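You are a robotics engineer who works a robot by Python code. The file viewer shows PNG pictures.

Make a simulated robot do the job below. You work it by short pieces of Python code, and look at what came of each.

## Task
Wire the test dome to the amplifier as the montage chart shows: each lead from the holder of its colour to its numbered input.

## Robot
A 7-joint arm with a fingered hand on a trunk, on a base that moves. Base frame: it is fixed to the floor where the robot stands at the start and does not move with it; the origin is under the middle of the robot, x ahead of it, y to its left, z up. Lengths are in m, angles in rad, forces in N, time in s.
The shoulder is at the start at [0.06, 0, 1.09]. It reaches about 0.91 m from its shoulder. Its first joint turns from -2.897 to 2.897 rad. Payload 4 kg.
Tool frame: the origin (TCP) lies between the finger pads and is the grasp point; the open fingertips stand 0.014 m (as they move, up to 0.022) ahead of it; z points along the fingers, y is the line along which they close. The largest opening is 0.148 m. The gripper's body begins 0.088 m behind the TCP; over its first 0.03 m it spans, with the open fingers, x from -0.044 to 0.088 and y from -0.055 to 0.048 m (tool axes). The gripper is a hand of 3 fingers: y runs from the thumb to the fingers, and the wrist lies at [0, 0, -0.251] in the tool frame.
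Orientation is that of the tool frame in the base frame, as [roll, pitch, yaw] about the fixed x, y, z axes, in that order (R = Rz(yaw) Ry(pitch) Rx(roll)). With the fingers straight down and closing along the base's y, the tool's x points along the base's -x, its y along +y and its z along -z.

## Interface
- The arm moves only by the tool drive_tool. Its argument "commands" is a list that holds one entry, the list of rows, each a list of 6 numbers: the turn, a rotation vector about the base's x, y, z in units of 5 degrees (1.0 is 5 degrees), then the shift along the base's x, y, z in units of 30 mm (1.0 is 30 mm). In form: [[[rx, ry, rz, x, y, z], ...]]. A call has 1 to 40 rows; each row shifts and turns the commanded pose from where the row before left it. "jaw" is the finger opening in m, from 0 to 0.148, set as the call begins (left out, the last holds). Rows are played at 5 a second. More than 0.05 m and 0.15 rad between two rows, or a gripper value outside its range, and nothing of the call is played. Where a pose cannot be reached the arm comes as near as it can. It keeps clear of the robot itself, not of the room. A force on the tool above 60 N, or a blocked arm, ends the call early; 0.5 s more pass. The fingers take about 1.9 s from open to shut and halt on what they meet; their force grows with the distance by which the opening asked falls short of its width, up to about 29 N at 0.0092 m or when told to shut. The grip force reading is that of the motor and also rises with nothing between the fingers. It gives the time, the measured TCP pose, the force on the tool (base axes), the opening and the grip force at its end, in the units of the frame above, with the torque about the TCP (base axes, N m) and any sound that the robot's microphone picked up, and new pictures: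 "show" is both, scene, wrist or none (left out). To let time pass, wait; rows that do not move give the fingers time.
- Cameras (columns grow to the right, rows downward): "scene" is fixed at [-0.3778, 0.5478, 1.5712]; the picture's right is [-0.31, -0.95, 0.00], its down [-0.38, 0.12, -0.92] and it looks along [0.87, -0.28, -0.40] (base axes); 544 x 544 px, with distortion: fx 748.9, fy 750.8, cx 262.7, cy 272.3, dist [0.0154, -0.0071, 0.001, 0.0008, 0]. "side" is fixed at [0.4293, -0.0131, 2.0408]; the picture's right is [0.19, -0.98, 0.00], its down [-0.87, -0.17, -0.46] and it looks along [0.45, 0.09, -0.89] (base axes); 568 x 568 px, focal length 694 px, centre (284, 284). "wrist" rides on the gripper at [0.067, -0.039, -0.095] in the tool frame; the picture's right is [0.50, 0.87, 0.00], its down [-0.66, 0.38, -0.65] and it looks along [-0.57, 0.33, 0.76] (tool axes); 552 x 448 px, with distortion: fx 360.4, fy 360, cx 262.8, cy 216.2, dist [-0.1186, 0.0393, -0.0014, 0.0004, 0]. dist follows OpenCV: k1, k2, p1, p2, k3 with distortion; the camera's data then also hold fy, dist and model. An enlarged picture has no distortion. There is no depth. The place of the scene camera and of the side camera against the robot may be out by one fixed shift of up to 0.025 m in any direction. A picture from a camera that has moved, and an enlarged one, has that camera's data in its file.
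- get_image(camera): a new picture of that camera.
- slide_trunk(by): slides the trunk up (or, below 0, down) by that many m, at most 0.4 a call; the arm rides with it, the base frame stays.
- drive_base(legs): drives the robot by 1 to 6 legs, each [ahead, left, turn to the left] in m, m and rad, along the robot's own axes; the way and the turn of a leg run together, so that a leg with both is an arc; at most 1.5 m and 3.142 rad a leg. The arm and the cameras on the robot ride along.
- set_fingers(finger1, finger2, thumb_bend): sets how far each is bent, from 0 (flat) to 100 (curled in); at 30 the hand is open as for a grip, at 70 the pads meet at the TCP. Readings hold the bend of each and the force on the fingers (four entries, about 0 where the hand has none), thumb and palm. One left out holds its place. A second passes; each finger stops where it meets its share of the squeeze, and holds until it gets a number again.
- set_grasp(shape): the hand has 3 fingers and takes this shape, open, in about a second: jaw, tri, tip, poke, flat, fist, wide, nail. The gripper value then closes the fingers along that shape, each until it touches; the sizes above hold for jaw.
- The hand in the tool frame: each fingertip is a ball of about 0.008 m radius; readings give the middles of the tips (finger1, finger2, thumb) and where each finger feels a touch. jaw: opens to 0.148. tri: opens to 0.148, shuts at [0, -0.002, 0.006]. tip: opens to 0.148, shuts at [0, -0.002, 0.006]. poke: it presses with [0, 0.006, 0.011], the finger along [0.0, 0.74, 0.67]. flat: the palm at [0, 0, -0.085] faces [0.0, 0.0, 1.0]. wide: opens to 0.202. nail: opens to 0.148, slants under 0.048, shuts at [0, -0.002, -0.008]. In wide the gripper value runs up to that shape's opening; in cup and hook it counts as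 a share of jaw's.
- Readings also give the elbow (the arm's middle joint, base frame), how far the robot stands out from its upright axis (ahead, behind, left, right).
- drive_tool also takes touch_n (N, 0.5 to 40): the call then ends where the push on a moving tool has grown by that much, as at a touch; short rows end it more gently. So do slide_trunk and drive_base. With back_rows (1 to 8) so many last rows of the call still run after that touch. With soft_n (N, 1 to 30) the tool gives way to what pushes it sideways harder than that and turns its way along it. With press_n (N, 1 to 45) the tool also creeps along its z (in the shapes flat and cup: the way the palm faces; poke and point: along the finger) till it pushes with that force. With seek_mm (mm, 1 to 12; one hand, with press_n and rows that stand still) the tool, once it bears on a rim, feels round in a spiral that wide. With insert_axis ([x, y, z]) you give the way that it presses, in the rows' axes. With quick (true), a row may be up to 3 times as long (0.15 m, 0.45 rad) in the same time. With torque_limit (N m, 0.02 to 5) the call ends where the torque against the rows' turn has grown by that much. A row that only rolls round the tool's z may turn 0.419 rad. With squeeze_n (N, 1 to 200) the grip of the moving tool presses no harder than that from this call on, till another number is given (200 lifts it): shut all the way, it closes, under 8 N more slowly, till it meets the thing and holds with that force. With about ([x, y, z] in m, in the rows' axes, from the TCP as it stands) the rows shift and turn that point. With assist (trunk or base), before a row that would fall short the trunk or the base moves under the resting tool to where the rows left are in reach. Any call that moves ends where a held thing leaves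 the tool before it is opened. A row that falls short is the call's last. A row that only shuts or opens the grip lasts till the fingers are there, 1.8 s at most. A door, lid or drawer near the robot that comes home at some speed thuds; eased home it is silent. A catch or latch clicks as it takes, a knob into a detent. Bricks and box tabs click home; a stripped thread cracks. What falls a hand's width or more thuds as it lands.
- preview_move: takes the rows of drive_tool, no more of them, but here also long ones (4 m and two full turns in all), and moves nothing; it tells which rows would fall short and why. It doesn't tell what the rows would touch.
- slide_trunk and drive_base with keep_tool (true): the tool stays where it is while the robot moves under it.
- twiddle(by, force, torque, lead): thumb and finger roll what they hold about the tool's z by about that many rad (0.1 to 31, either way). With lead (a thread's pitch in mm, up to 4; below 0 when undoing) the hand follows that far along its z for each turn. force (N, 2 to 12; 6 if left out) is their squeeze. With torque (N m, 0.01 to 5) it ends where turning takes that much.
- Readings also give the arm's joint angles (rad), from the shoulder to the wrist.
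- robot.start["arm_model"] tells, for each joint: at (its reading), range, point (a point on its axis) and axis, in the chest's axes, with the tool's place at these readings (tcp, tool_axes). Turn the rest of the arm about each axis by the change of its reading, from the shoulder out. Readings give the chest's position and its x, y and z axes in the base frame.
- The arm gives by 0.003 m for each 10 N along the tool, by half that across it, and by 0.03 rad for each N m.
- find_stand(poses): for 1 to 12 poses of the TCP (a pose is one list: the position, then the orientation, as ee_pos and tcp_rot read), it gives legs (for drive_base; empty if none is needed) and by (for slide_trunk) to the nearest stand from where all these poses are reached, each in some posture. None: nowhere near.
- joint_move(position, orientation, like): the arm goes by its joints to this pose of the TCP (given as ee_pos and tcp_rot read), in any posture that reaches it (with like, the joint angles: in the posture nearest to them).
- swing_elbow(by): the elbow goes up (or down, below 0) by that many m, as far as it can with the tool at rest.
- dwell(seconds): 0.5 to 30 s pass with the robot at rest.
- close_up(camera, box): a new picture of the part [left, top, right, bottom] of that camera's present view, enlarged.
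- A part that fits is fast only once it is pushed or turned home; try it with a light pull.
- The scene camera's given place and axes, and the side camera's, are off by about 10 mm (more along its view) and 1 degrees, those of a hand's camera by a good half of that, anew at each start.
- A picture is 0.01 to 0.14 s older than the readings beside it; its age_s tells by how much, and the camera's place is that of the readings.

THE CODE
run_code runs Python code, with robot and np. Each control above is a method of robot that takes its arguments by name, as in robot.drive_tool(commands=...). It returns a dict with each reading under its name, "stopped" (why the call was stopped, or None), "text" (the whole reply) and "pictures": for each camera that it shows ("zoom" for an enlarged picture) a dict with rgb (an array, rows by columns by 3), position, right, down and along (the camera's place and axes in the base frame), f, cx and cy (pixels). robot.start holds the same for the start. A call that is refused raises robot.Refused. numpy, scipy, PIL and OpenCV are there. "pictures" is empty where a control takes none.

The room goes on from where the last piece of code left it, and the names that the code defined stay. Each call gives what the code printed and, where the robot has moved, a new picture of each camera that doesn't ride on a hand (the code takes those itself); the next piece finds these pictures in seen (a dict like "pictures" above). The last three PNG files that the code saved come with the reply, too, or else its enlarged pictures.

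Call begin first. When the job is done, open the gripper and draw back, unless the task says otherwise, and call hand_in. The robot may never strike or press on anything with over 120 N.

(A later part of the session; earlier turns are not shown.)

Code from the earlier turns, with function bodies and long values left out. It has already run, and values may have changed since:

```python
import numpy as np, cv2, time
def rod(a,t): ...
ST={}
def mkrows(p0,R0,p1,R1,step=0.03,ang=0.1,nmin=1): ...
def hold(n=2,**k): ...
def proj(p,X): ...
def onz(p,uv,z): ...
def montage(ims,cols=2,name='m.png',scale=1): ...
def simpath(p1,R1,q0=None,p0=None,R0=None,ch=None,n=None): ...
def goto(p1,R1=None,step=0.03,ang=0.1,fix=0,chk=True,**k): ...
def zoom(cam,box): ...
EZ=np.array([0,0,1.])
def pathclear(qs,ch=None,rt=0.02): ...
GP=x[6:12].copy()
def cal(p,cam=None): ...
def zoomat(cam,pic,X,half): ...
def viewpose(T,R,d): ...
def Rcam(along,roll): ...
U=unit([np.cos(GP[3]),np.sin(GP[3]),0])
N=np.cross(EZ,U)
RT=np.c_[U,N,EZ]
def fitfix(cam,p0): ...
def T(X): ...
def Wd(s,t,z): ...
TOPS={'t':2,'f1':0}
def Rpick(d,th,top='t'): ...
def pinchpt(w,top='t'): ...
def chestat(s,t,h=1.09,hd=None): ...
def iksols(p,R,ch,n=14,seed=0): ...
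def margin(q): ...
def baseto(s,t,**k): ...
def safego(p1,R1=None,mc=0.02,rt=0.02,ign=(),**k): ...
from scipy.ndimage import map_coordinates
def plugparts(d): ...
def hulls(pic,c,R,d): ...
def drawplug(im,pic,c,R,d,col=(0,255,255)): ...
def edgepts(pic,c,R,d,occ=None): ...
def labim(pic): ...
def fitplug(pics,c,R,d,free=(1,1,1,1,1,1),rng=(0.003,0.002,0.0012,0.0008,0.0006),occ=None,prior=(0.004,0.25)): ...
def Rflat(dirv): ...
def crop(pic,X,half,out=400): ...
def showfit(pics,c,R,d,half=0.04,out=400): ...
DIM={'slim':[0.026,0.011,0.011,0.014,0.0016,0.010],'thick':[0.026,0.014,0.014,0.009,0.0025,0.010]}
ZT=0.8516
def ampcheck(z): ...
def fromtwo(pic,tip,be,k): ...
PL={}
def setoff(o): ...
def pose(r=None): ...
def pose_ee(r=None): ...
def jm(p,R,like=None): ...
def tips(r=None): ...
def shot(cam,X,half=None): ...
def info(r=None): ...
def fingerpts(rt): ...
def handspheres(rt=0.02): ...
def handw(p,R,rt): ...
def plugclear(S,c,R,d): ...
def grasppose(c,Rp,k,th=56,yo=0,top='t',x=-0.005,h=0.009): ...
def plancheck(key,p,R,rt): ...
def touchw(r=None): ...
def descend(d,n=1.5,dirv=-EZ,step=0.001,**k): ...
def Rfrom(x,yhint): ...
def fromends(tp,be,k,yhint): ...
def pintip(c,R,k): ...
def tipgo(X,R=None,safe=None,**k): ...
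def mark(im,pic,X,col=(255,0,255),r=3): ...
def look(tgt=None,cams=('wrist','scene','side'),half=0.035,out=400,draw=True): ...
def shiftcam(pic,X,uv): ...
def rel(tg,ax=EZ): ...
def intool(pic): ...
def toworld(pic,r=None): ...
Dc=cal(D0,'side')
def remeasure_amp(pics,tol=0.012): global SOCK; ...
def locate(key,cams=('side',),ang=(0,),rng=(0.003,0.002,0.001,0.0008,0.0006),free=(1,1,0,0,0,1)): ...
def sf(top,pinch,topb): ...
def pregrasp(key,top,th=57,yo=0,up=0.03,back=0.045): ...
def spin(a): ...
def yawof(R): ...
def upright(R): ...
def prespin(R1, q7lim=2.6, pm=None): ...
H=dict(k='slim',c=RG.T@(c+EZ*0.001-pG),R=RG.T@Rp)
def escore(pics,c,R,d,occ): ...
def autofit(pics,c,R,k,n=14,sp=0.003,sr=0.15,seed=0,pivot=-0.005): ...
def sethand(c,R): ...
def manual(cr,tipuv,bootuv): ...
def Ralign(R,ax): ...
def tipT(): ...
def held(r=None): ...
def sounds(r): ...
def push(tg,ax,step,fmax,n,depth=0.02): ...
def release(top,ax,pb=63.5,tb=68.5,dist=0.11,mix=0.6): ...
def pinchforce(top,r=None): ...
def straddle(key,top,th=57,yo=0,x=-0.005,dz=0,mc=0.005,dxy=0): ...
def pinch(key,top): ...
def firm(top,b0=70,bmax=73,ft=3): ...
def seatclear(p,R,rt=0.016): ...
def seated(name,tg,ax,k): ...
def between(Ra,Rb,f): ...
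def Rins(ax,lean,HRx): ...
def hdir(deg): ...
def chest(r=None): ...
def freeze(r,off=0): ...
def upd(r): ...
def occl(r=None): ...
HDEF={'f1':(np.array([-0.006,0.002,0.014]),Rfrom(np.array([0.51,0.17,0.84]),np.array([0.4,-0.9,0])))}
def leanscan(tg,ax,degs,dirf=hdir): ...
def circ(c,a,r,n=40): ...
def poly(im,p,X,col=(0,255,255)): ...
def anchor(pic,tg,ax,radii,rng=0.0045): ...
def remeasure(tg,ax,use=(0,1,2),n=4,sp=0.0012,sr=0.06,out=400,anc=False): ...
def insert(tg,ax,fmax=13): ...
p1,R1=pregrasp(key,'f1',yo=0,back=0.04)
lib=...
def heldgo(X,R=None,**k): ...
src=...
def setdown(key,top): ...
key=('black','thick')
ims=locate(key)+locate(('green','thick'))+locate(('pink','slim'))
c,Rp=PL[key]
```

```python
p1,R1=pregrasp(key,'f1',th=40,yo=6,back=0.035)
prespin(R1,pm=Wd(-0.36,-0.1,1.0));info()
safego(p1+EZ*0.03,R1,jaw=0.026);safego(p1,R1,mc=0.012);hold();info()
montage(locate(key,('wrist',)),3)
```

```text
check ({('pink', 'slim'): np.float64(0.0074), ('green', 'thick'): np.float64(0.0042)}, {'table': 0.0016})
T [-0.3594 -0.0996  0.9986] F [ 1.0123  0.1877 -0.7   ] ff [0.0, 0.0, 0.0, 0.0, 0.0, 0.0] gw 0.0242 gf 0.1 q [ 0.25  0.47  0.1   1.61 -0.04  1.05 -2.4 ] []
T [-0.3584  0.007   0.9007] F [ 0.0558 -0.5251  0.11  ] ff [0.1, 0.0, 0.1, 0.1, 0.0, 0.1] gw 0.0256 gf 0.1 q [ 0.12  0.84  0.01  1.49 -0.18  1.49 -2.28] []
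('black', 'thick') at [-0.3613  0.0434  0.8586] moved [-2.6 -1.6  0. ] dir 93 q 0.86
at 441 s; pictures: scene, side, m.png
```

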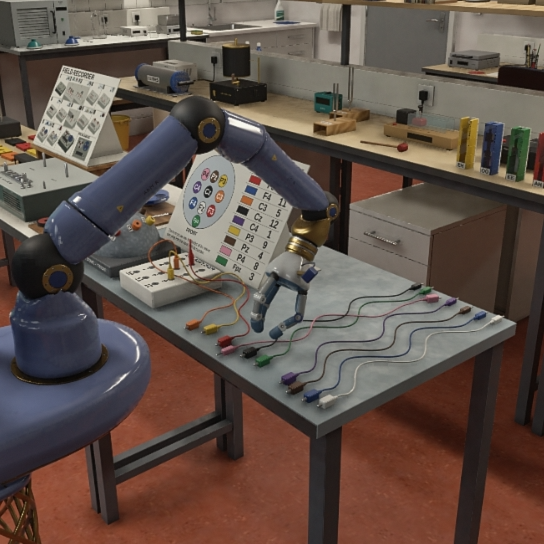

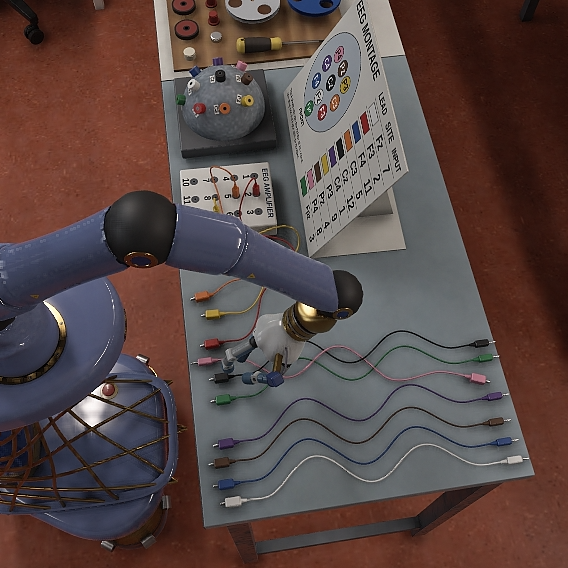

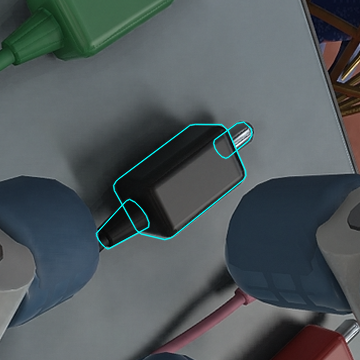

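```python
src='''
def locw(key,ang=(0,)):
    c,R=PL[key];PL[key]=(c-EZ*0.002,R);ims=locate(key,('wrist',),ang=ang);PL[key]=(PL[key][0]+EZ*0.002,PL[key][1]);return ims
def yawto(R,c,deg):
    a=np.radians(deg)+GP[3]-np.arctan2(*(R@H['R'][:,0])[1::-1]);a=(a+np.pi)%(2*np.pi)-np.pi;return rod(EZ,a)@R
'''
exec(src);open('lib4.py','a').write(src)
ims=locw(key)
if straddle(key,'f1',th=40,yo=5,x=-0.003) and pinch(key,'f1'):
    R=pose()[1];heldgo(held()[0]+EZ*0.035-N*0.01,R,mc=0.01)
    for X,dg in [(Wd(-0.29,-0.02,ZT+0.08),45),(Wd(-0.25,-0.13,ZT+0.08),-15),(Wd(-0.26,-0.24,ZT+0.06),-65),(Wd(-0.265,-0.29,ZT+0.028),-80)]:
        heldgo(X,yawto(pose()[1],None,dg),mc=0.008,step=0.02)
    setdown(key,'f1');goto(pose()[0]+EZ*0.08+N*0.05);info()
montage(ims+[zoom('side',[190,240,450,500])])
```

```text
('black', 'thick') at [-0.3605  0.0447  0.8566] moved [0.8 1.3 0. ] dir 94 q 0.91
straddle tips z [0.8594 0.8594] touch [None, None, array([-0.3776,  0.0399,  0.8497])] [0.0, 0.0, 0.1, 0.1, 0.9, 0.1]
narrow ([3.3, 3.4], 0.0)
pinch ([4.3, 5.0], 0.0) [None, array([-0.3503,  0.0452,  0.8622]), array([-0.3648,  0.0415,  0.8593])]
lifted ([3.8, 3.7], 0.0) 
down [-0.2647 -0.2906  0.8616] [None, array([-0.2745, -0.2933,  0.8624]), array([-0.2597, -0.2883,  0.8622])]
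T [-0.2668 -0.2379  0.9916] F [-0.413  -0.9162  0.1   ] ff [0.0, 0.1, 0.0, 0.0, 0.0, 0.0] gw 0.0265 gf 0.1 q [-0.15  0.52 -0.28  1.78  1.15  0.37 -0.26] []
at 474 s; pictures: scene, side, m.png
```

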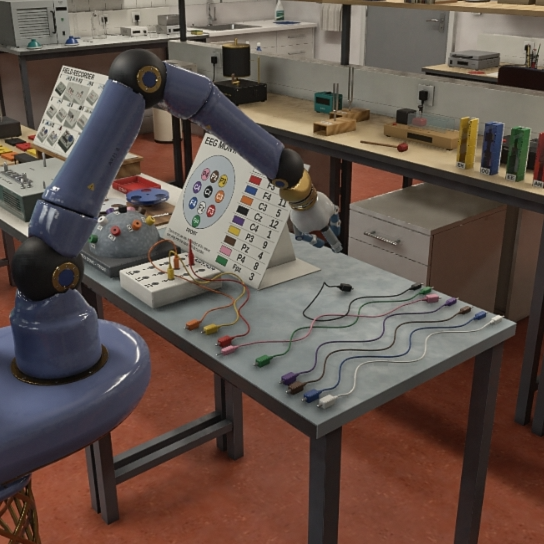

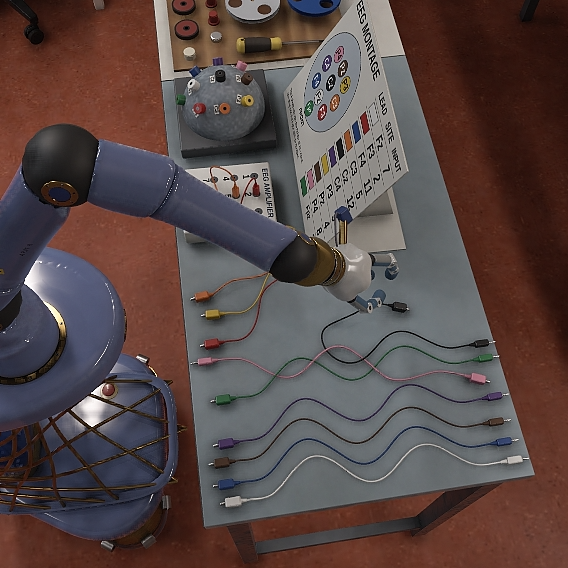

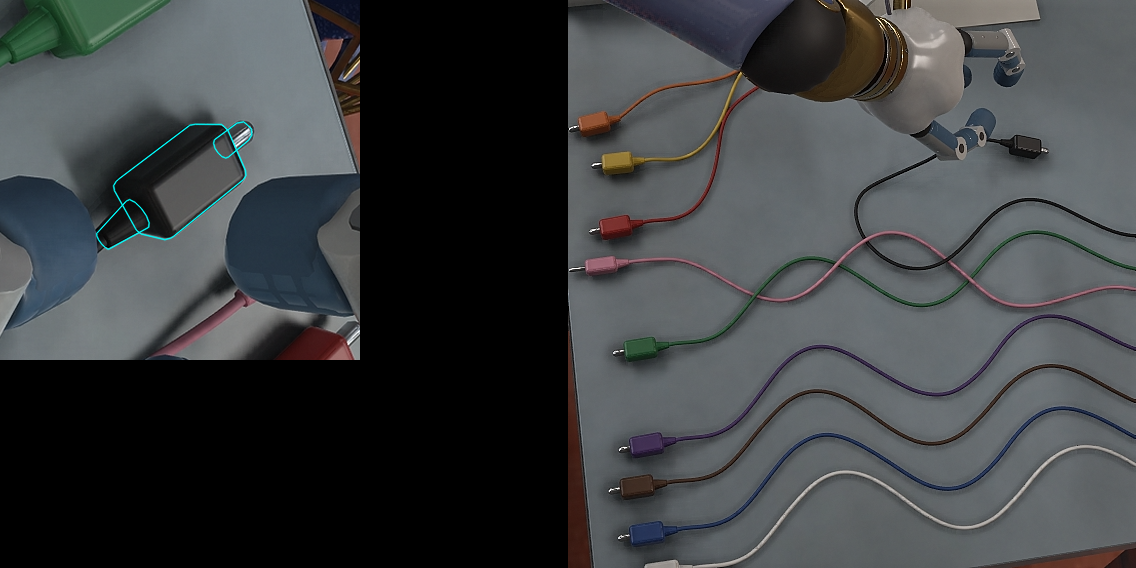

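```python
key=('green','thick')
p1,R1=pregrasp(key,'f1',th=40,yo=0,back=0.035)
prespin(R1,pm=Wd(-0.38,-0.1,1.0))
safego(p1+EZ*0.03,R1,jaw=0.026);safego(p1,R1,mc=0.012);hold();info()
ims=locw(key)
if straddle(key,'f1',th=40,yo=0,x=-0.003) and pinch(key,'f1'):
    R=pose()[1];heldgo(held()[0]+EZ*0.035-N*0.01,R,mc=0.01)
    for X,dg in [(Wd(-0.32,0.0,ZT+0.08),45),(Wd(-0.26,-0.09,ZT+0.08),-5),(Wd(-0.23,-0.17,ZT+0.06),-45),(Wd(-0.215,-0.205,ZT+0.028),-60)]:
        heldgo(X,yawto(pose()[1],None,dg),mc=0.008,step=0.02)
    setdown(key,'f1');safego(pose()[0]+EZ*0.08+N*0.03-U*0.06,mc=0.005);info()
montage(ims+[zoom('side',[190,240,450,500])])
```

```text
check ({}, {'table': 0.0016})
T [-0.3968  0.0085  0.9004] F [0.1047 0.1547 0.11  ] ff [0.0, 0.1, 0.0, 0.0, 0.0, 0.0] gw 0.0265 gf 0.0 q [ 0.12  0.87 -0.14  1.44 -0.08  1.51 -2.36] []
('green', 'thick') at [-0.4006  0.0453  0.8566] moved [-1.3  0.3  0. ] dir 94 q 0.92
straddle tips z [0.8593 0.8605] touch [None, None, array([-0.4154,  0.0424,  0.8499])] [0.0, 0.0, 0.2, 0.1, 0.8, 0.1]
narrow ([2.9, 2.8], 0.0)
pinch ([4.1, 5.5], 0.0) [None, array([-0.3914,  0.0449,  0.8593]), array([-0.4062,  0.0434,  0.8583])]
lifted ([3.8, 3.9], 0.1) 
down [-0.2137 -0.2065  0.8594] [None, array([-0.223 , -0.2093,  0.8599]), array([-0.2101, -0.2022,  0.8597])]
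T [-0.2784 -0.1764  0.9906] F [ 0.4104 -0.3487  0.    ] ff [0.0, 0.1, 0.0, 0.1, 0.0, 0.0] gw 0.0269 gf 0.0 q [-0.03  0.43 -0.27  1.94  1.26  0.57 -0.71] []
at 517 s; pictures: scene, side, m.png
```

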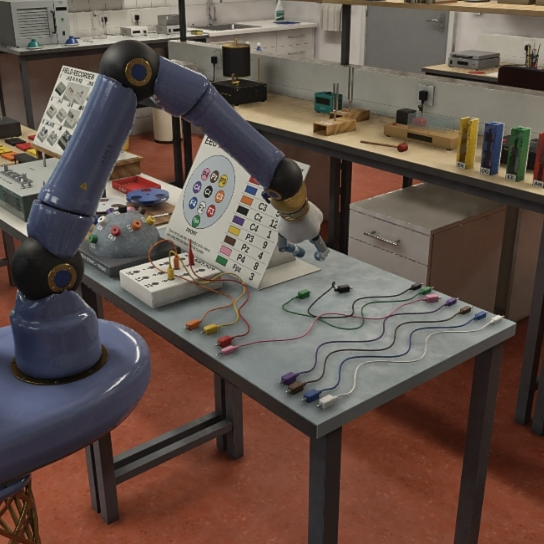

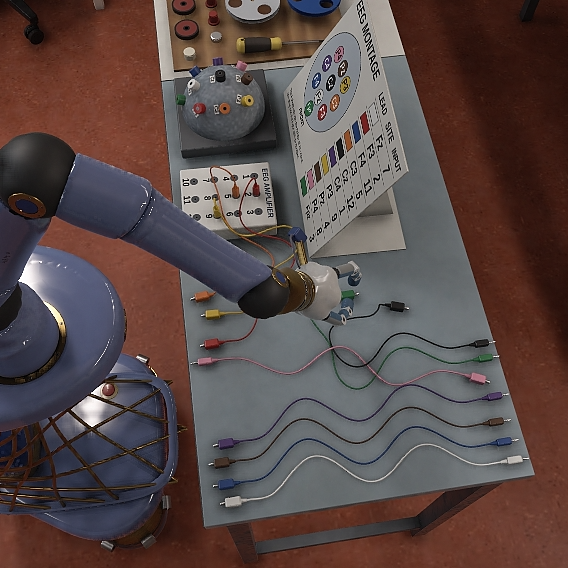

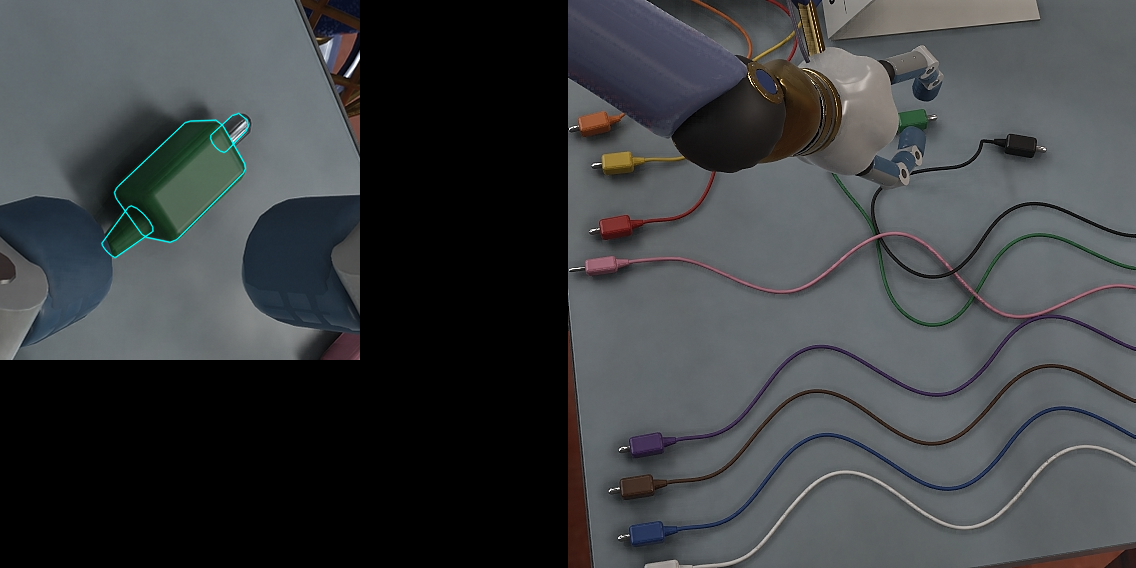

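```python
key=('pink','slim');ims=locate(key)+locate(('red','thick'))
c,Rp=PL[key];PL[key]=(c,rod(EZ,np.pi)@Rp)
p1,R1=pregrasp(key,'f1',th=40,yo=0,back=0.0,up=0.04);PLsave=(c,Rp)
qs,e=simpath(p1,R1);print(qs[-1],e,pathclear(qs));print(robot.preview_move(commands=[mkrows(*pose(),p1,R1)])['text'])
montage(ims)
```

```text
('pink', 'slim') at [-0.3243  0.0712  0.8571] moved [0. 0. 0.] dir 92 q 0.8
('red', 'thick') at [-0.2925  0.0568  0.8586] moved [-0.1  0.3  0. ] dir 95 q 0.77
check ({('red', 'thick'): np.float64(0.0037)}, {'table': 0.001})
[-0.8111  0.6814 -1.3947  2.5056  1.6975  0.9483 -0.8476] 0.09544627882000528 {'table': 0.053, 'amp': 0.206, 'dome': 0.379, 'domebase': 0.382, 'chart': 0.137, 'chartfoot': 0.166, 'chartprop': 0.169, 'next': 0.627, 'nextchart': 0.79}
would fall short: row 6, 7, 8, 9 (row 6: joint 4 at its end (1 is at the shoulder); short by 0.014 m and 0.017 rad; the last pose is in reach with the trunk moved by -0.2 m; with assist the robot looks for a place from which the rows are in reach)
fingertips at the last pose, as now bent (base frame): [[0.83, 0.187, 0.92], [0.804, 0.203, 0.898], [0.838, 0.216, 0.898]]
at 517 s; pictures: scene, side, m.png
```

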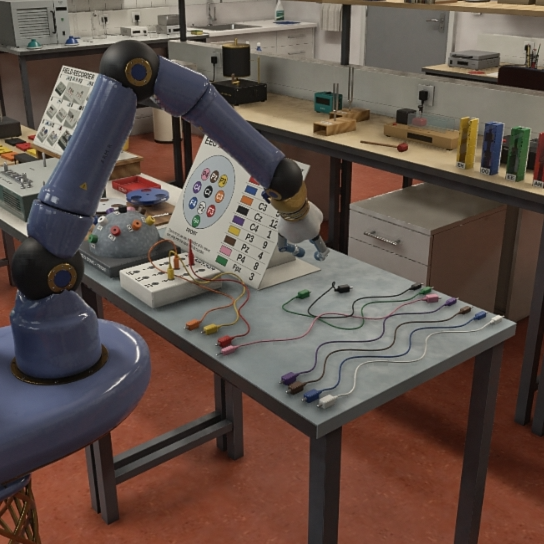

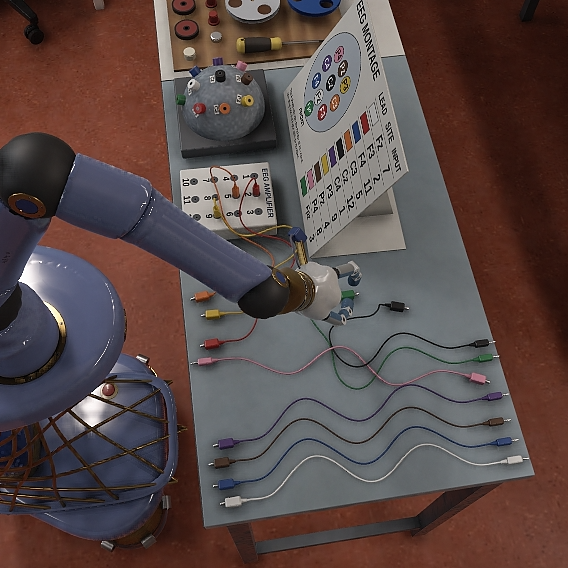

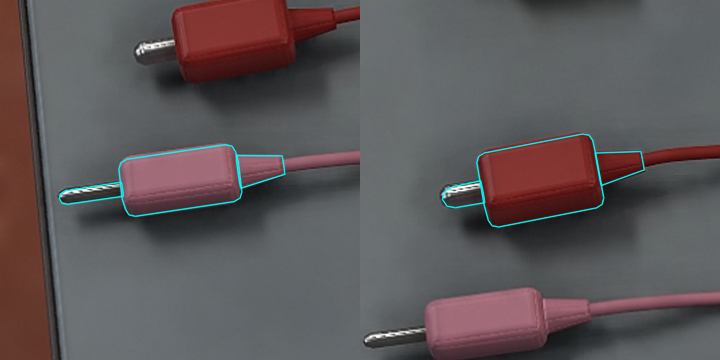

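```python
c,Rr=PL[key]
for th in [0,8,15,22]:
  for yo in [0,15]:
    pg,Rg=grasppose(c,Rr,'slim',th=th,yo=yo,top='f1',x=-0.007,h=0.0085);qs,e=simpath(pg,Rg);print(th,yo,plancheck(key,pg,Rg,0.019),qs[-1].round(2),round(e,4))
```

```text
0 0 ({('red', 'thick'): np.float64(0.0057)}, {'table': 0.0021}) [-0.48  0.43 -0.71  2.37  0.6   0.51  0.29] 0.0
0 15 ({('red', 'thick'): np.float64(0.0082)}, {'table': 0.0021}) [-0.44  0.42 -0.66  2.38  0.56  0.49  0.08] 0.0
8 0 ({('red', 'thick'): np.float64(0.0056)}, {'table': 0.0019}) [-0.39  0.34 -0.61  2.49  0.79  0.32  0.08] 0.0
8 15 ({('red', 'thick'): np.float64(0.0091)}, {'table': 0.0019}) [-0.3   0.33 -0.54  2.48  0.78  0.34 -0.2 ] 0.0
15 0 ({('red', 'thick'): np.float64(0.0056)}, {'table': 0.0017}) [-0.4   0.35 -0.65  2.51  1.11  0.3  -0.26] 0.0204
15 15 ({('red', 'thick'): np.float64(0.0097)}, {'table': 0.0017}) [-0.22  0.33 -0.52  2.51  1.1   0.34 -0.57] 0.0157
22 0 ({('red', 'thick'): np.float64(0.0056)}, {'table': 0.0015}) [-0.42  0.38 -0.72  2.51  1.43  0.35 -0.59] 0.0435
22 15 ({('red', 'thick'): np.float64(0.0097)}, {'table': 0.0015}) [-0.27  0.38 -0.65  2.51  1.41  0.46 -0.92] 0.0354
at 517 s; pictures: none, as the robot has not moved
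```

```python
pg,Rg=grasppose(c,Rr,'slim',th=5,yo=8,top='f1',x=-0.006,h=0.0085)
safego(pg+EZ*0.09,Rg,jaw=0.022)
print(straddle(key,'f1',th=5,yo=8,x=-0.006))
r=hold(3,jaw=0.015,squeeze_n=12);print(pinchforce('f1'),touchw())
p,R=pose();r=goto(p+EZ*0.002-U*0.05-N*0.015,R,step=0.005);print(pinchforce('f1'),touchw())
hold(4,jaw=0.024);goto(pose()[0]+EZ*0.1,step=0.01)
PL[key]=(PLsave[0]-U*0.05-N*0.015,PLsave[1])
montage([zoom('side',[180,300,320,440])])
```

```text
straddle tips z [0.8589 0.8586] touch [None, None, array([-0.311 ,  0.0858,  0.8495])] [0.2, 0.1, 0.0, 0.0, 0.5, 0.1]
True
([5.9, 3.0], 4.7) [array([-0.3241,  0.0605,  0.8593]), array([-0.3328,  0.0751,  0.8598]), array([-0.3203,  0.0778,  0.8608])]
([8.8, 5.2], 5.8) [array([-0.3769,  0.0457,  0.8596]), array([-0.3838,  0.0604,  0.8617]), array([-0.3716,  0.0633,  0.8637])]
at 536 s; pictures: scene, side, m.png
```

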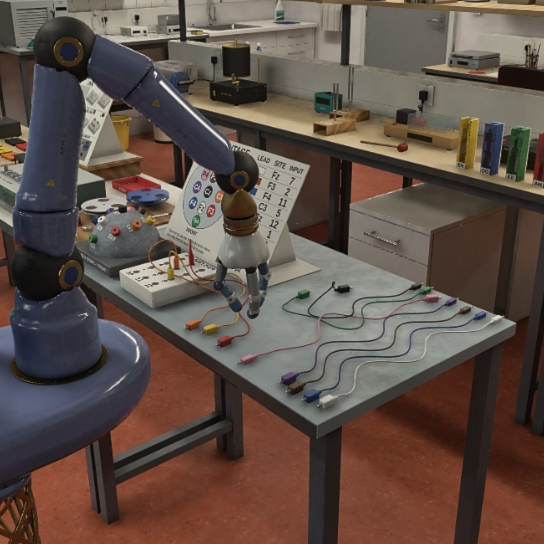

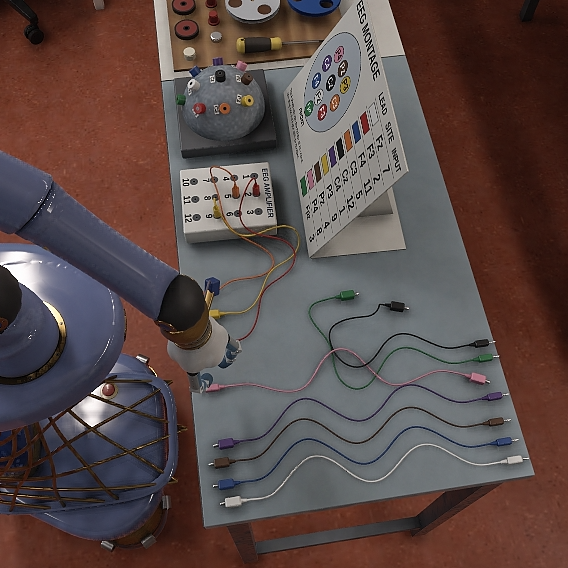

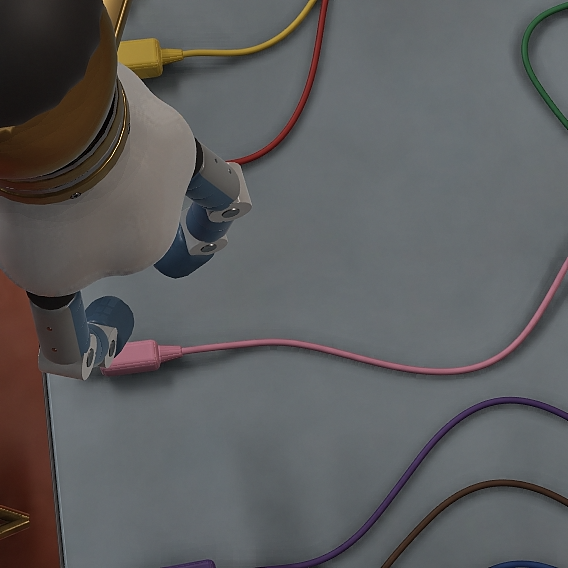

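```python
p1,R1=pregrasp(key,'f1',th=57,yo=0,back=0.04)
prespin(R1,pm=Wd(-0.38,-0.1,1.0))
ims=locate(key,ang=(-0.15,0,0.15))
p1,R1=pregrasp(key,'f1',th=57,yo=0,back=0.04)
safego(p1+EZ*0.03,R1,jaw=0.024);safego(p1,R1,mc=0.012);hold();info()
ims+=locw(key)
if straddle(key,'f1',x=-0.004) and pinch(key,'f1'):firm('f1')
H['c'],H['R']=HDEF['f1']
ims+=look(None,out=360)[2];montage(ims,5)
```

```text
check ({}, {'table': 0.0007})
('pink', 'slim') at [-0.3753  0.0621  0.8571] moved [-1.   5.9  0. ] dir 91 q 0.91
check ({}, {'table': 0.0007})
T [-0.3734  0.0161  0.9012] F [-0.1355  0.2564 -0.12  ] ff [0.1, 0.0, 0.0, 0.0, 0.0, 0.0] gw 0.0235 gf 0.1 q [ 0.14  1.07 -0.04  1.21 -0.14  1.84 -2.26] []
('pink', 'slim') at [-0.3769  0.0633  0.8551] moved [-1.6  1.2  0. ] dir 91 q 0.82
straddle tips z [0.86   0.8598] touch [] [0.1, 0.0, 0.0, 0.0, 0.0, 0.0]
narrow ([4.5, 4.6], 0.0)
pinch ([4.5, 7.0], 0.0) [None, array([-0.3687,  0.0609,  0.8588]), array([-0.3818,  0.0618,  0.8562])]
lifted ([4.3, 4.3], 0.0) 
firm 70 ([16.7, 19.4], 0.1)
firm 70.75 ([16.8, 19.4], 0.1)
firm 71.5 ([16.7, 19.8], 0.1)
firm 72.25 ([16.8, 21.0], 0.0)
firm 73.0 ([16.7, 21.7], 0.0)
[[0.0098, 0.0077, 0.0069], [-0.0129, 0.0185, 0.0075], [-0.0003, 0.0034, -0.0023]] [None, [-0.0099, 0.0155, 0.0072], [-0.0016, 0.0051, 0.0061]]
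at 567 s; pictures: scene, side, m.png
```

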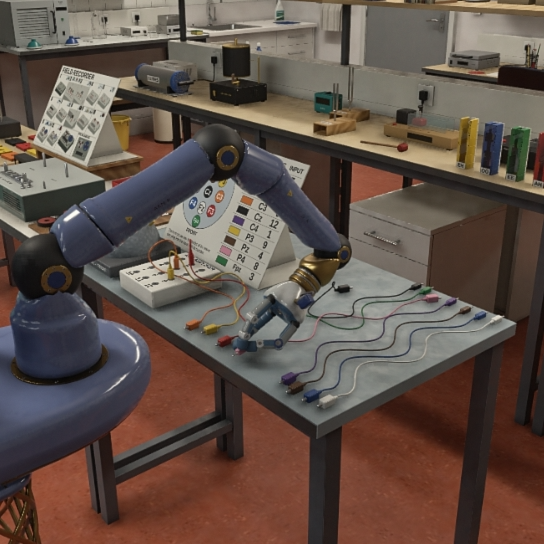

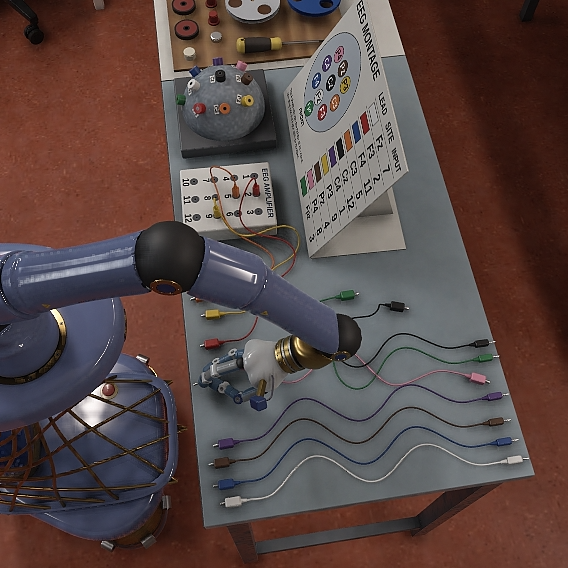

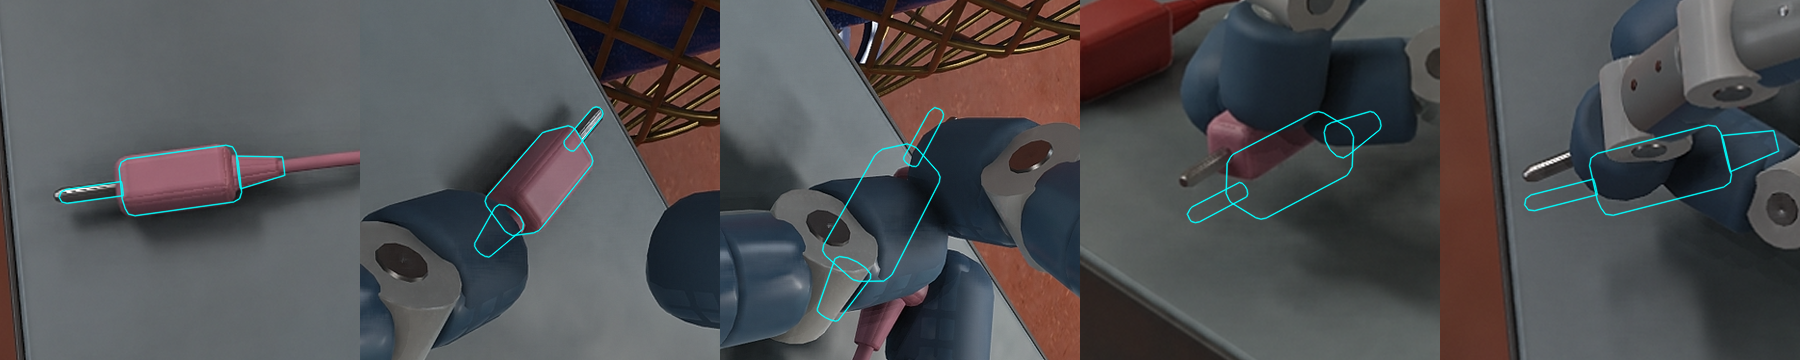

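```python
def sfs(**k):
    r=upd(robot.set_fingers(**k));r=hold(1);print(k,r['fingertips'],r['bend'],r['finger forces'],r.get('touch'));return r
goto(pose()[0]-EZ*0.006)
sfs(finger1=67)
sfs(thumb_bend=72)
sfs(thumb_bend=70.5)
sfs(finger2=74)
montage(look(None,out=400)[2],3)
```

```text
{'finger1': 67} [[0.0119, 0.0074, 0.0066], [-0.0117, 0.0211, 0.0083], [-0.0003, 0.0034, -0.0023]] [67.0, 62.0, 76.0] [0.0, 18.2, 0.0, 0.0, 18.8, 0.0] [None, [-0.0104, 0.0163, 0.0072], [-0.0042, 0.006, 0.0063]]
{'thumb_bend': 72} [[0.0119, 0.0074, 0.0066], [-0.0117, 0.0211, 0.0083], [-0.0007, -0.0052, 0.0042]] [67.0, 62.0, 71.0] [0.0, 0.1, 0.0, 0.1, 0.0, 0.1] None
{'thumb_bend': 70.5} [[0.0119, 0.0074, 0.0066], [-0.0117, 0.0211, 0.0083], [-0.0008, -0.0077, 0.0052]] [67.0, 62.0, 70.0] [0.1, 0.1, 0.0, 0.1, 0.0, 0.0] None
{'finger2': 74} [[0.0119, 0.0074, 0.0066], [-0.0037, 0.0036, 0.0032], [-0.0002, -0.009, 0.0058]] [67.0, 72.0, 70.0] [0.1, 0.0, 0.1, 0.0, 0.0, 0.0] None
at 573 s; pictures: scene, side, m.png
```

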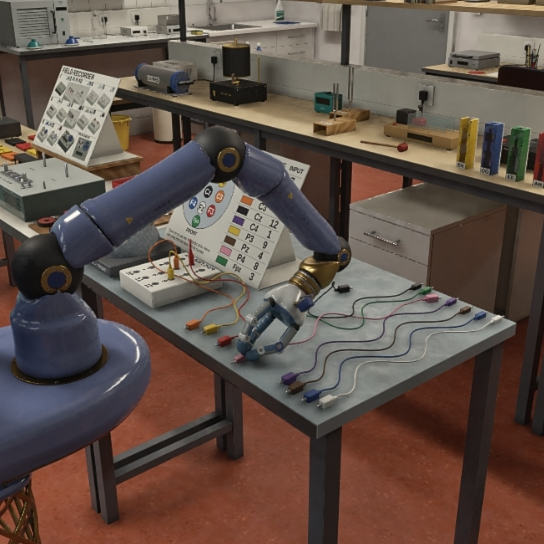

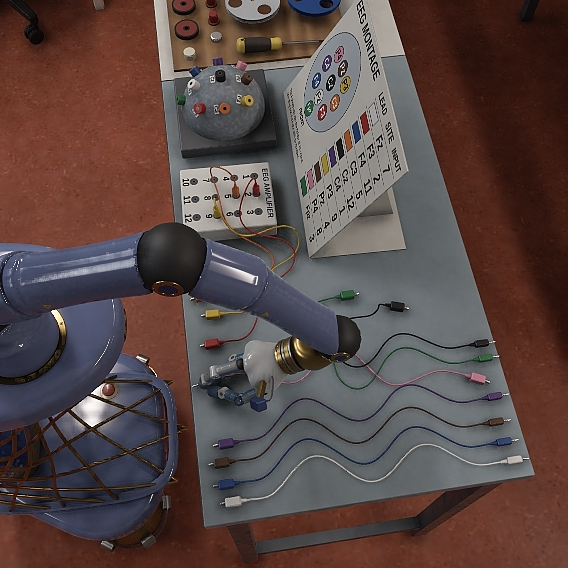

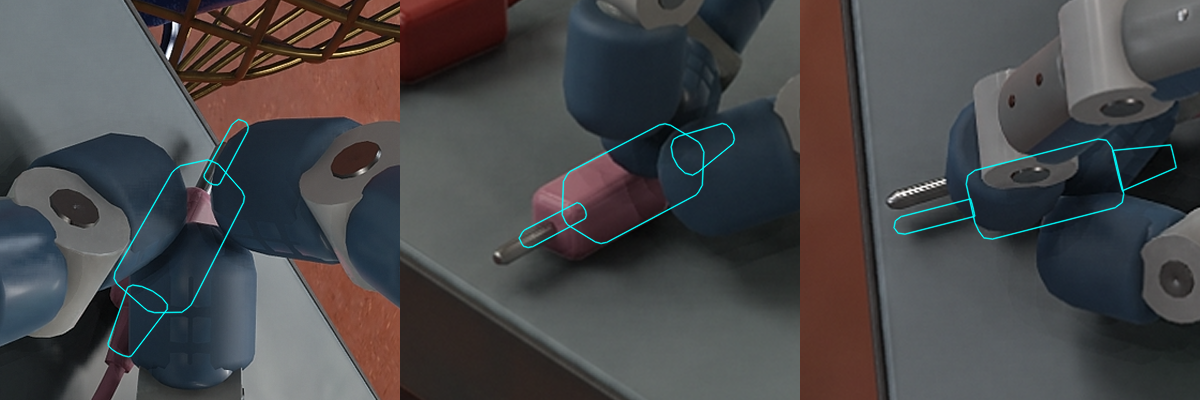

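```python
src='''
def firm(top,b0=70,bmax=72.3,ft=2.5,k=None):
    k=k or H['k'];db=0 if k=='slim' else -0.9;nm=['finger1','finger2','thumb_bend'][TOPS[top]]
    for sq in (21,200):
        hold(1,squeeze_n=sq);b=[73.5+db,73.5+db,71.2+db];b[TOPS[top]]=(68 if sq<100 else b0)+2*db
        r=upd(robot.set_fingers(finger1=b[0],finger2=b[1],thumb_bend=b[2]));r=hold(1);print('firm',sq,pinchforce(top),r['fingertips'])
    b=b0+2*db
    while pinchforce(top)[1]<ft and b<bmax+2*db:
        b+=0.75;r=upd(robot.set_fingers(**{nm:b}));r=hold(1);print('firm',b,pinchforce(top))
    print(r['fingertips'],r.get('touch'))
'''
exec(src);open('lib4.py','a').write(src)
goto(pose()[0]+EZ*0.02,step=0.005);hold(3,jaw=0.024)
p1,R1=pregrasp(key,'f1',th=57,yo=0,back=0.04);safego(p1,R1,mc=0.01);hold()
ims=locate(key,ang=(-0.15,0,0.15))+locw(key,ang=(-0.1,0,0.1));montage(ims)
```

```text
check ({}, {'table': 0.0007})
('pink', 'slim') at [-0.3761  0.0655  0.8571] moved [0.8 2.3 0. ] dir 102 q 1.0
('pink', 'slim') at [-0.3742  0.0661  0.8551] moved [1.9 0.6 0. ] dir 100 q 1.0
at 576 s; pictures: scene, side, m.png
```

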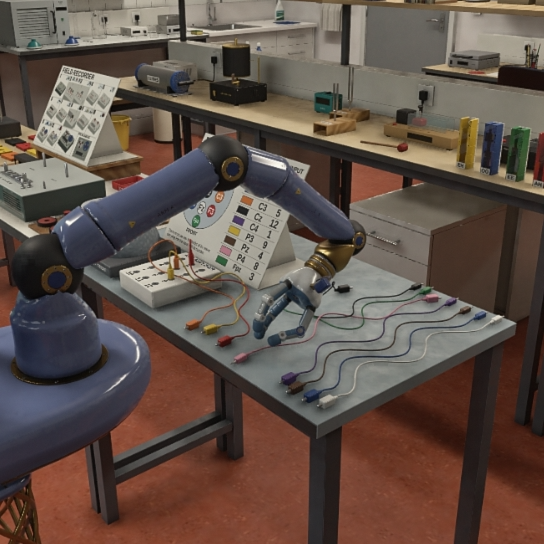

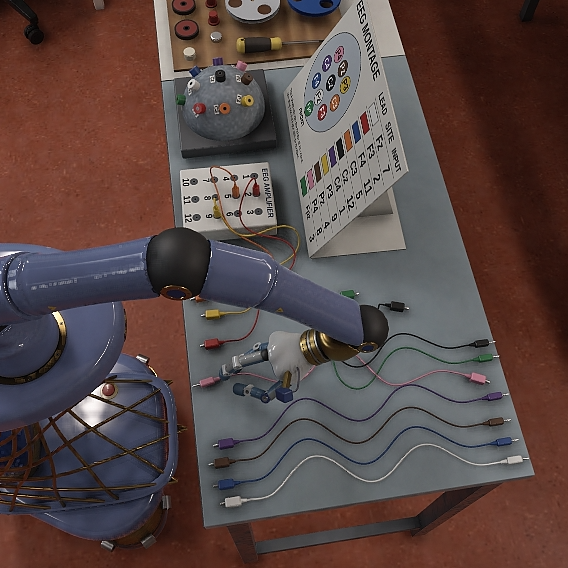

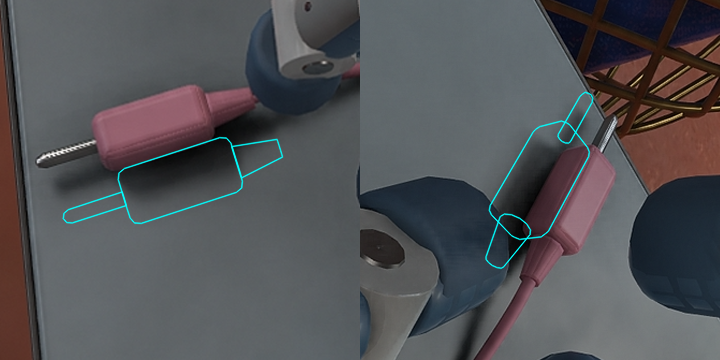

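```python
src='''
CREF={'pink':(48,26,-4),'red':(28,38,22),'orange':(42,26,36),'yellow':(52,2,50),'green':(34,-26,12),'blue':(27,6,-28),'purple':(26,24,-28),'brown':(23,9,12),'black':(14,0,0),'white':(68,1,2)}
def colourmap(pic,name):
    L=labim(pic);ref=np.array(CREF[name],float);wl=0.35 if name not in('black','white','brown') else 0.7
    d=np.linalg.norm((L-ref)*[wl,1,1],axis=2);return np.exp(-(d/(15 if name not in('black','white','brown') else 9))**2).astype(np.float32)
def locate(key,cams=('side',),ang=(-0.2,-0.1,0,0.1,0.2),rad=0.012,free=(1,1,0,0,0,1),**kw):
    c,R=PL[key];d=DIM[key[1]];pics=[shot(cm,c) for cm in cams];pic=pics[0];cm=colourmap(pic,key[0]);occ=occl()
    g=np.arange(-rad,rad+1e-6,0.0015);G=np.stack(np.meshgrid(g,g,[0]),-1).reshape(-1,1,3)
    body=np.array([[x,y*d[1],z*d[2]] for x in np.linspace(-0.011,0.011,6) for y in(-0.4,0,0.4) for z in(-0.4,0.4)]+[[-0.016,0,0],[-0.02,0,0]]*3)
    outp=np.array([[x,y*(d[1]*0.75+0.004),0] for x in(-0.008,0,0.008) for y in(-1,1)]+[[0.024,0,0],[0.021,0.005,0],[0.021,-0.005,0]]*2)
    cand=[]
    for a in ang:
        Ra=rod(EZ,a)@R
        def sm(P):
            u=proj(pic,(c+G+P@Ra.T).reshape(-1,3));return map_coordinates(cm,[u[:,1],u[:,0]],order=1).reshape(len(G),-1).mean(1)
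        s=sm(body)-0.6*sm(outp);j=s.argmax();cand.append((s[j],c+G[j,0],Ra))
    cand.sort(key=lambda x:-x[0]);res=[]
    for s,ci,Ri in cand[:3]:
        ci,Ri,q=fitplug(pics,ci,Ri,d,free=free,rng=(0.002,0.0015,0.001,0.0008,0.0006),occ=occ);res.append((escore(pics,ci,Ri,d,occ)+s*0.5,ci,Ri,s))
    sc,c1,R1,s=max(res,key=lambda x:x[0]);PL[key]=(c1,R1)
    print(key,'at',T(c1),'moved',(RT.T@(c1-c)*1000).round(1),'dir',round(np.degrees(np.arctan2(*(RT.T@R1[:,0])[1::-1]))),'edge',round(sc-s*0.5,2),'col',round(float(s),2))
    ST['locq']=(sc-s*0.5,float(s),np.linalg.norm(c1-c))
    return showfit(pics,c1,R1,d,0.04,360)
def locw(key,ang=(-0.06,0,0.06),rad=0.004):
    c,R=PL[key];PL[key]=(c-EZ*0.002,R);ims=locate(key,('wrist',),ang=ang,rad=rad);PL[key]=(PL[key][0]+EZ*0.002,PL[key][1]);return ims
'''
exec(src);open('lib4.py','a').write(src)
ims=locate(key,rad=0.018)+locw(key)
for n,u in dict(purple=(495,396),brown=(497,422),blue=(504,442),white=(514,460)).items():
    PL[n,'slim']=(onz(Dc,u,ZT+0.0055),Rflat(-N));ims+=locate((n,'slim'))
for n,u in dict(purple=(226,443),brown=(222,462),blue=(226,484),white=(233,502)).items():
    PL[n,'thick']=(onz(Dc,u,ZT+0.007),Rflat(N));ims+=locate((n,'thick'))
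montage(ims,5,scale=0.7)
```

```text
('pink', 'slim') at [-0.3632  0.0704  0.8571] moved [11.   4.3  0. ] dir 101 edge 0.71 col 0.69
('pink', 'slim') at [-0.3651  0.0704  0.8551] moved [-1.9 -0.   0. ] dir 101 edge 0.73 col 0.5
('purple', 'slim') at [-0.4507 -0.4312  0.8571] moved [-0.8  1.6  0. ] dir -87 edge 0.7 col 0.5
('brown', 'slim') at [-0.4955 -0.4221  0.8571] moved [0.3 2.2 0. ] dir -89 edge 0.59 col 0.74
('blue', 'slim') at [-0.5306 -0.4268  0.8571] moved [0.8 0.6 0. ] dir -87 edge 0.69 col 0.82
('white', 'slim') at [-0.5632 -0.4359  0.8571] moved [0.1 0.3 0. ] dir -87 edge 0.69 col 0.76
('purple', 'thick') at [-0.4769  0.0466  0.8586] moved [-1.3  0.1  0. ] dir 94 edge 0.64 col 0.37
('brown', 'thick') at [-0.5082  0.0568  0.8586] moved [-1.4  0.7  0. ] dir 92 edge 0.5 col 0.54
('blue', 'thick') at [-0.5445  0.0521  0.8586] moved [-0.6 -0.3  0. ] dir 92 edge 0.62 col 0.69
('white', 'thick') at [-0.5745  0.0432  0.8586] moved [-0.4 -0.3  0. ] dir 92 edge 0.67 col 0.3
at 576 s; pictures: m.png
```

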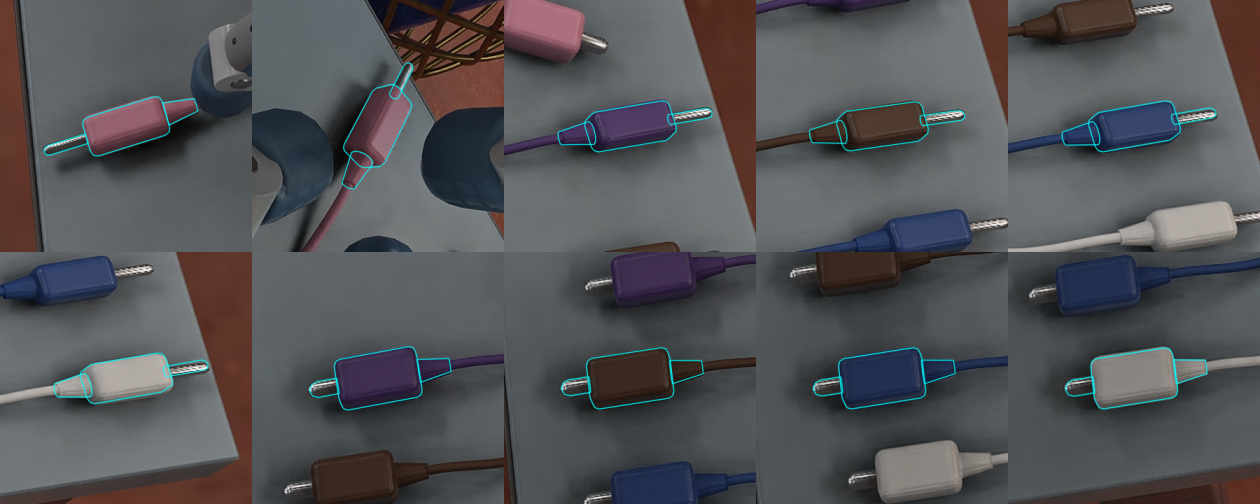

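```python
if straddle(key,'f1',x=-0.004) and pinch(key,'f1'):firm('f1')
H['c'],H['R']=HDEF['f1']
montage(look(None,out=400)[2],3)
```

```text
straddle tips z [0.8589 0.8588] touch [None, None, array([-0.3796,  0.066 ,  0.8494])] [0.0, 0.2, 0.0, 0.0, 1.1, 0.0]
narrow ([3.2, 3.2], 0.1)
pinch ([3.3, 3.8], 0.0) [None, array([-0.3573,  0.07  ,  0.8598]), array([-0.3697,  0.0657,  0.859 ])]
lifted ([3.1, 3.2], 0.0) 
firm 21 ([11.2, 11.9], 0.1) [[0.0103, 0.0066, 0.0067], [-0.0129, 0.0157, 0.0076], [-0.0006, -0.0027, 0.0034]]
firm 200 ([10.8, 11.1], 0.1) [[0.0086, 0.0044, 0.0075], [-0.0115, 0.0115, 0.007], [-0.0001, -0.0083, 0.0067]]
firm 70.75 ([14.3, 15.9], 0.0)
STOP: stopped in row 1: the held thing left the tool; the commanded pose is now the measured one
firm 71.5 ([0.1, 0.1], 0.1)
firm 72.25 ([0.1, 0.1], 0.1)
firm 73.0 ([0.0, 0.0], 0.1)
[[0.0104, 0.0017, 0.0056], [-0.0073, -0.0091, 0.001], [0.0001, 0.0064, -0.003]] None
at 603 s; pictures: scene, side, m.png
```

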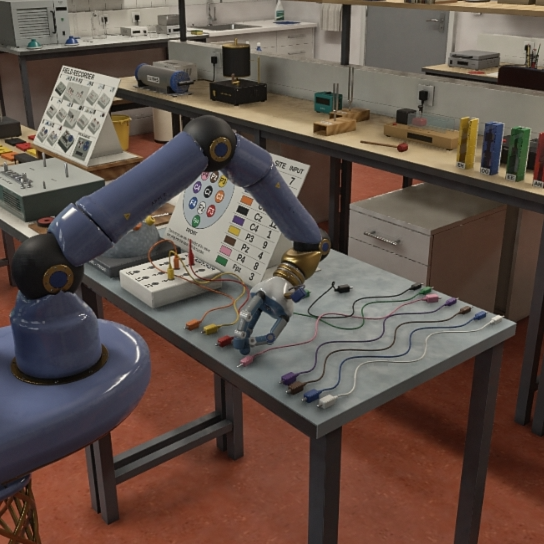

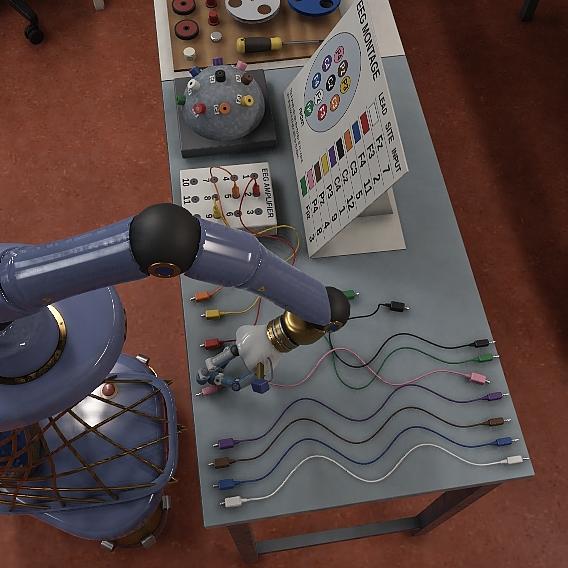

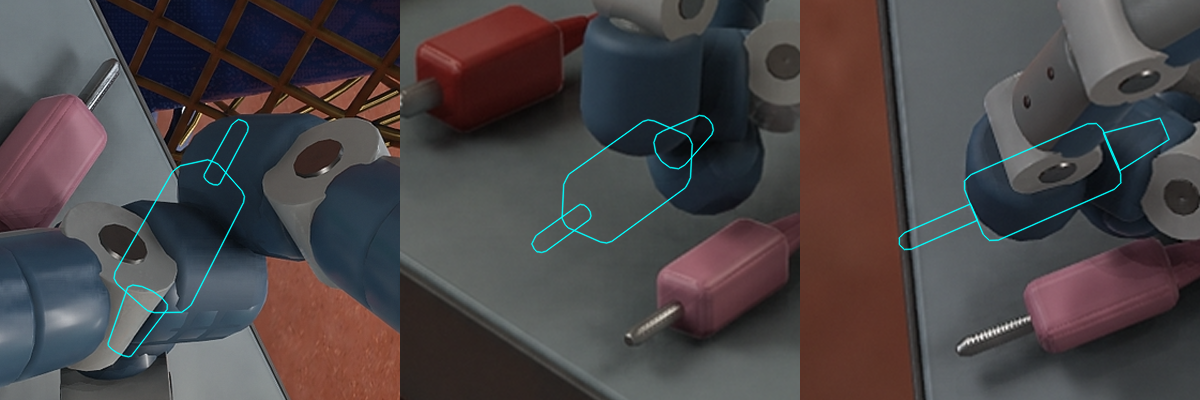

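```python
goto(pose()[0]+EZ*0.02-N*0.03,step=0.005);hold(4,jaw=0.024,squeeze_n=12)
PL[key]=(PL[key][0]-U*0.028,PL[key][1]);ims=locate(key,rad=0.015)
p1,R1=pregrasp(key,'f1',th=57,yo=0,back=0.04);safego(p1,R1,mc=0.01);hold();ims+=locw(key)
assert ST['locq'][0]>0.5
if straddle(key,'f1',x=-0.004):
    r=hold(3,jaw=0.015);r=descend(0.004,3.0);r=hold(1);print(pinchforce('f1'))
    r=hold(3,jaw=0.012);print(pinchforce('f1'),r['fingertips'],touchw())
    goto(pose()[0]+EZ*0.008,step=0.003);print(pinchforce('f1'))
    goto(pose()[0]-N*0.04+U*0.01,step=0.008);print(pinchforce('f1'))
    for j in [0.009]:
        r=hold(3,jaw=j,squeeze_n=200);print(j,pinchforce('f1'),r['fingertips'],r['grip_width'],r.get('touch'))
montage(ims+look(None,out=360)[2],5)
```

```text
('pink', 'slim') at [-0.3785  0.0672  0.8571] moved [14.6 -3.1  0. ] dir 106 edge 0.71 col 0.68
check ({}, {'table': 0.0007})
('pink', 'slim') at [-0.381   0.0671  0.8551] moved [-2.5 -0.1  0. ] dir 106 edge 0.7 col 0.59
straddle tips z [0.859  0.8588] touch [None, None, array([-0.3935,  0.0618,  0.8496])] [0.1, 0.1, 0.1, 0.1, 1.4, 0.1]
([3.6, 3.8], 0.0)
([7.4, 7.4], 1.2) [[0.0032, 0.0021, 0.0014], [-0.009, 0.0068, 0.0052], [0.0004, -0.0139, 0.0051]] [array([-0.3765,  0.0693,  0.8616]), array([-0.3744,  0.0646,  0.8606]), array([-0.3861,  0.0614,  0.8587])]
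([2.8, 2.8], 0.0)
([2.2, 2.1], 0.0)
0.009 ([6.2, 6.2], 0.0) [[0.0043, 0.0028, 0.0018], [-0.0103, 0.0063, 0.0045], [0.0004, -0.0147, 0.0058]] 0.0127 [None, [-0.0081, 0.0017, 0.0042], [-0.0014, -0.0098, 0.0047]]
at 624 s; pictures: scene, side, m.png
```

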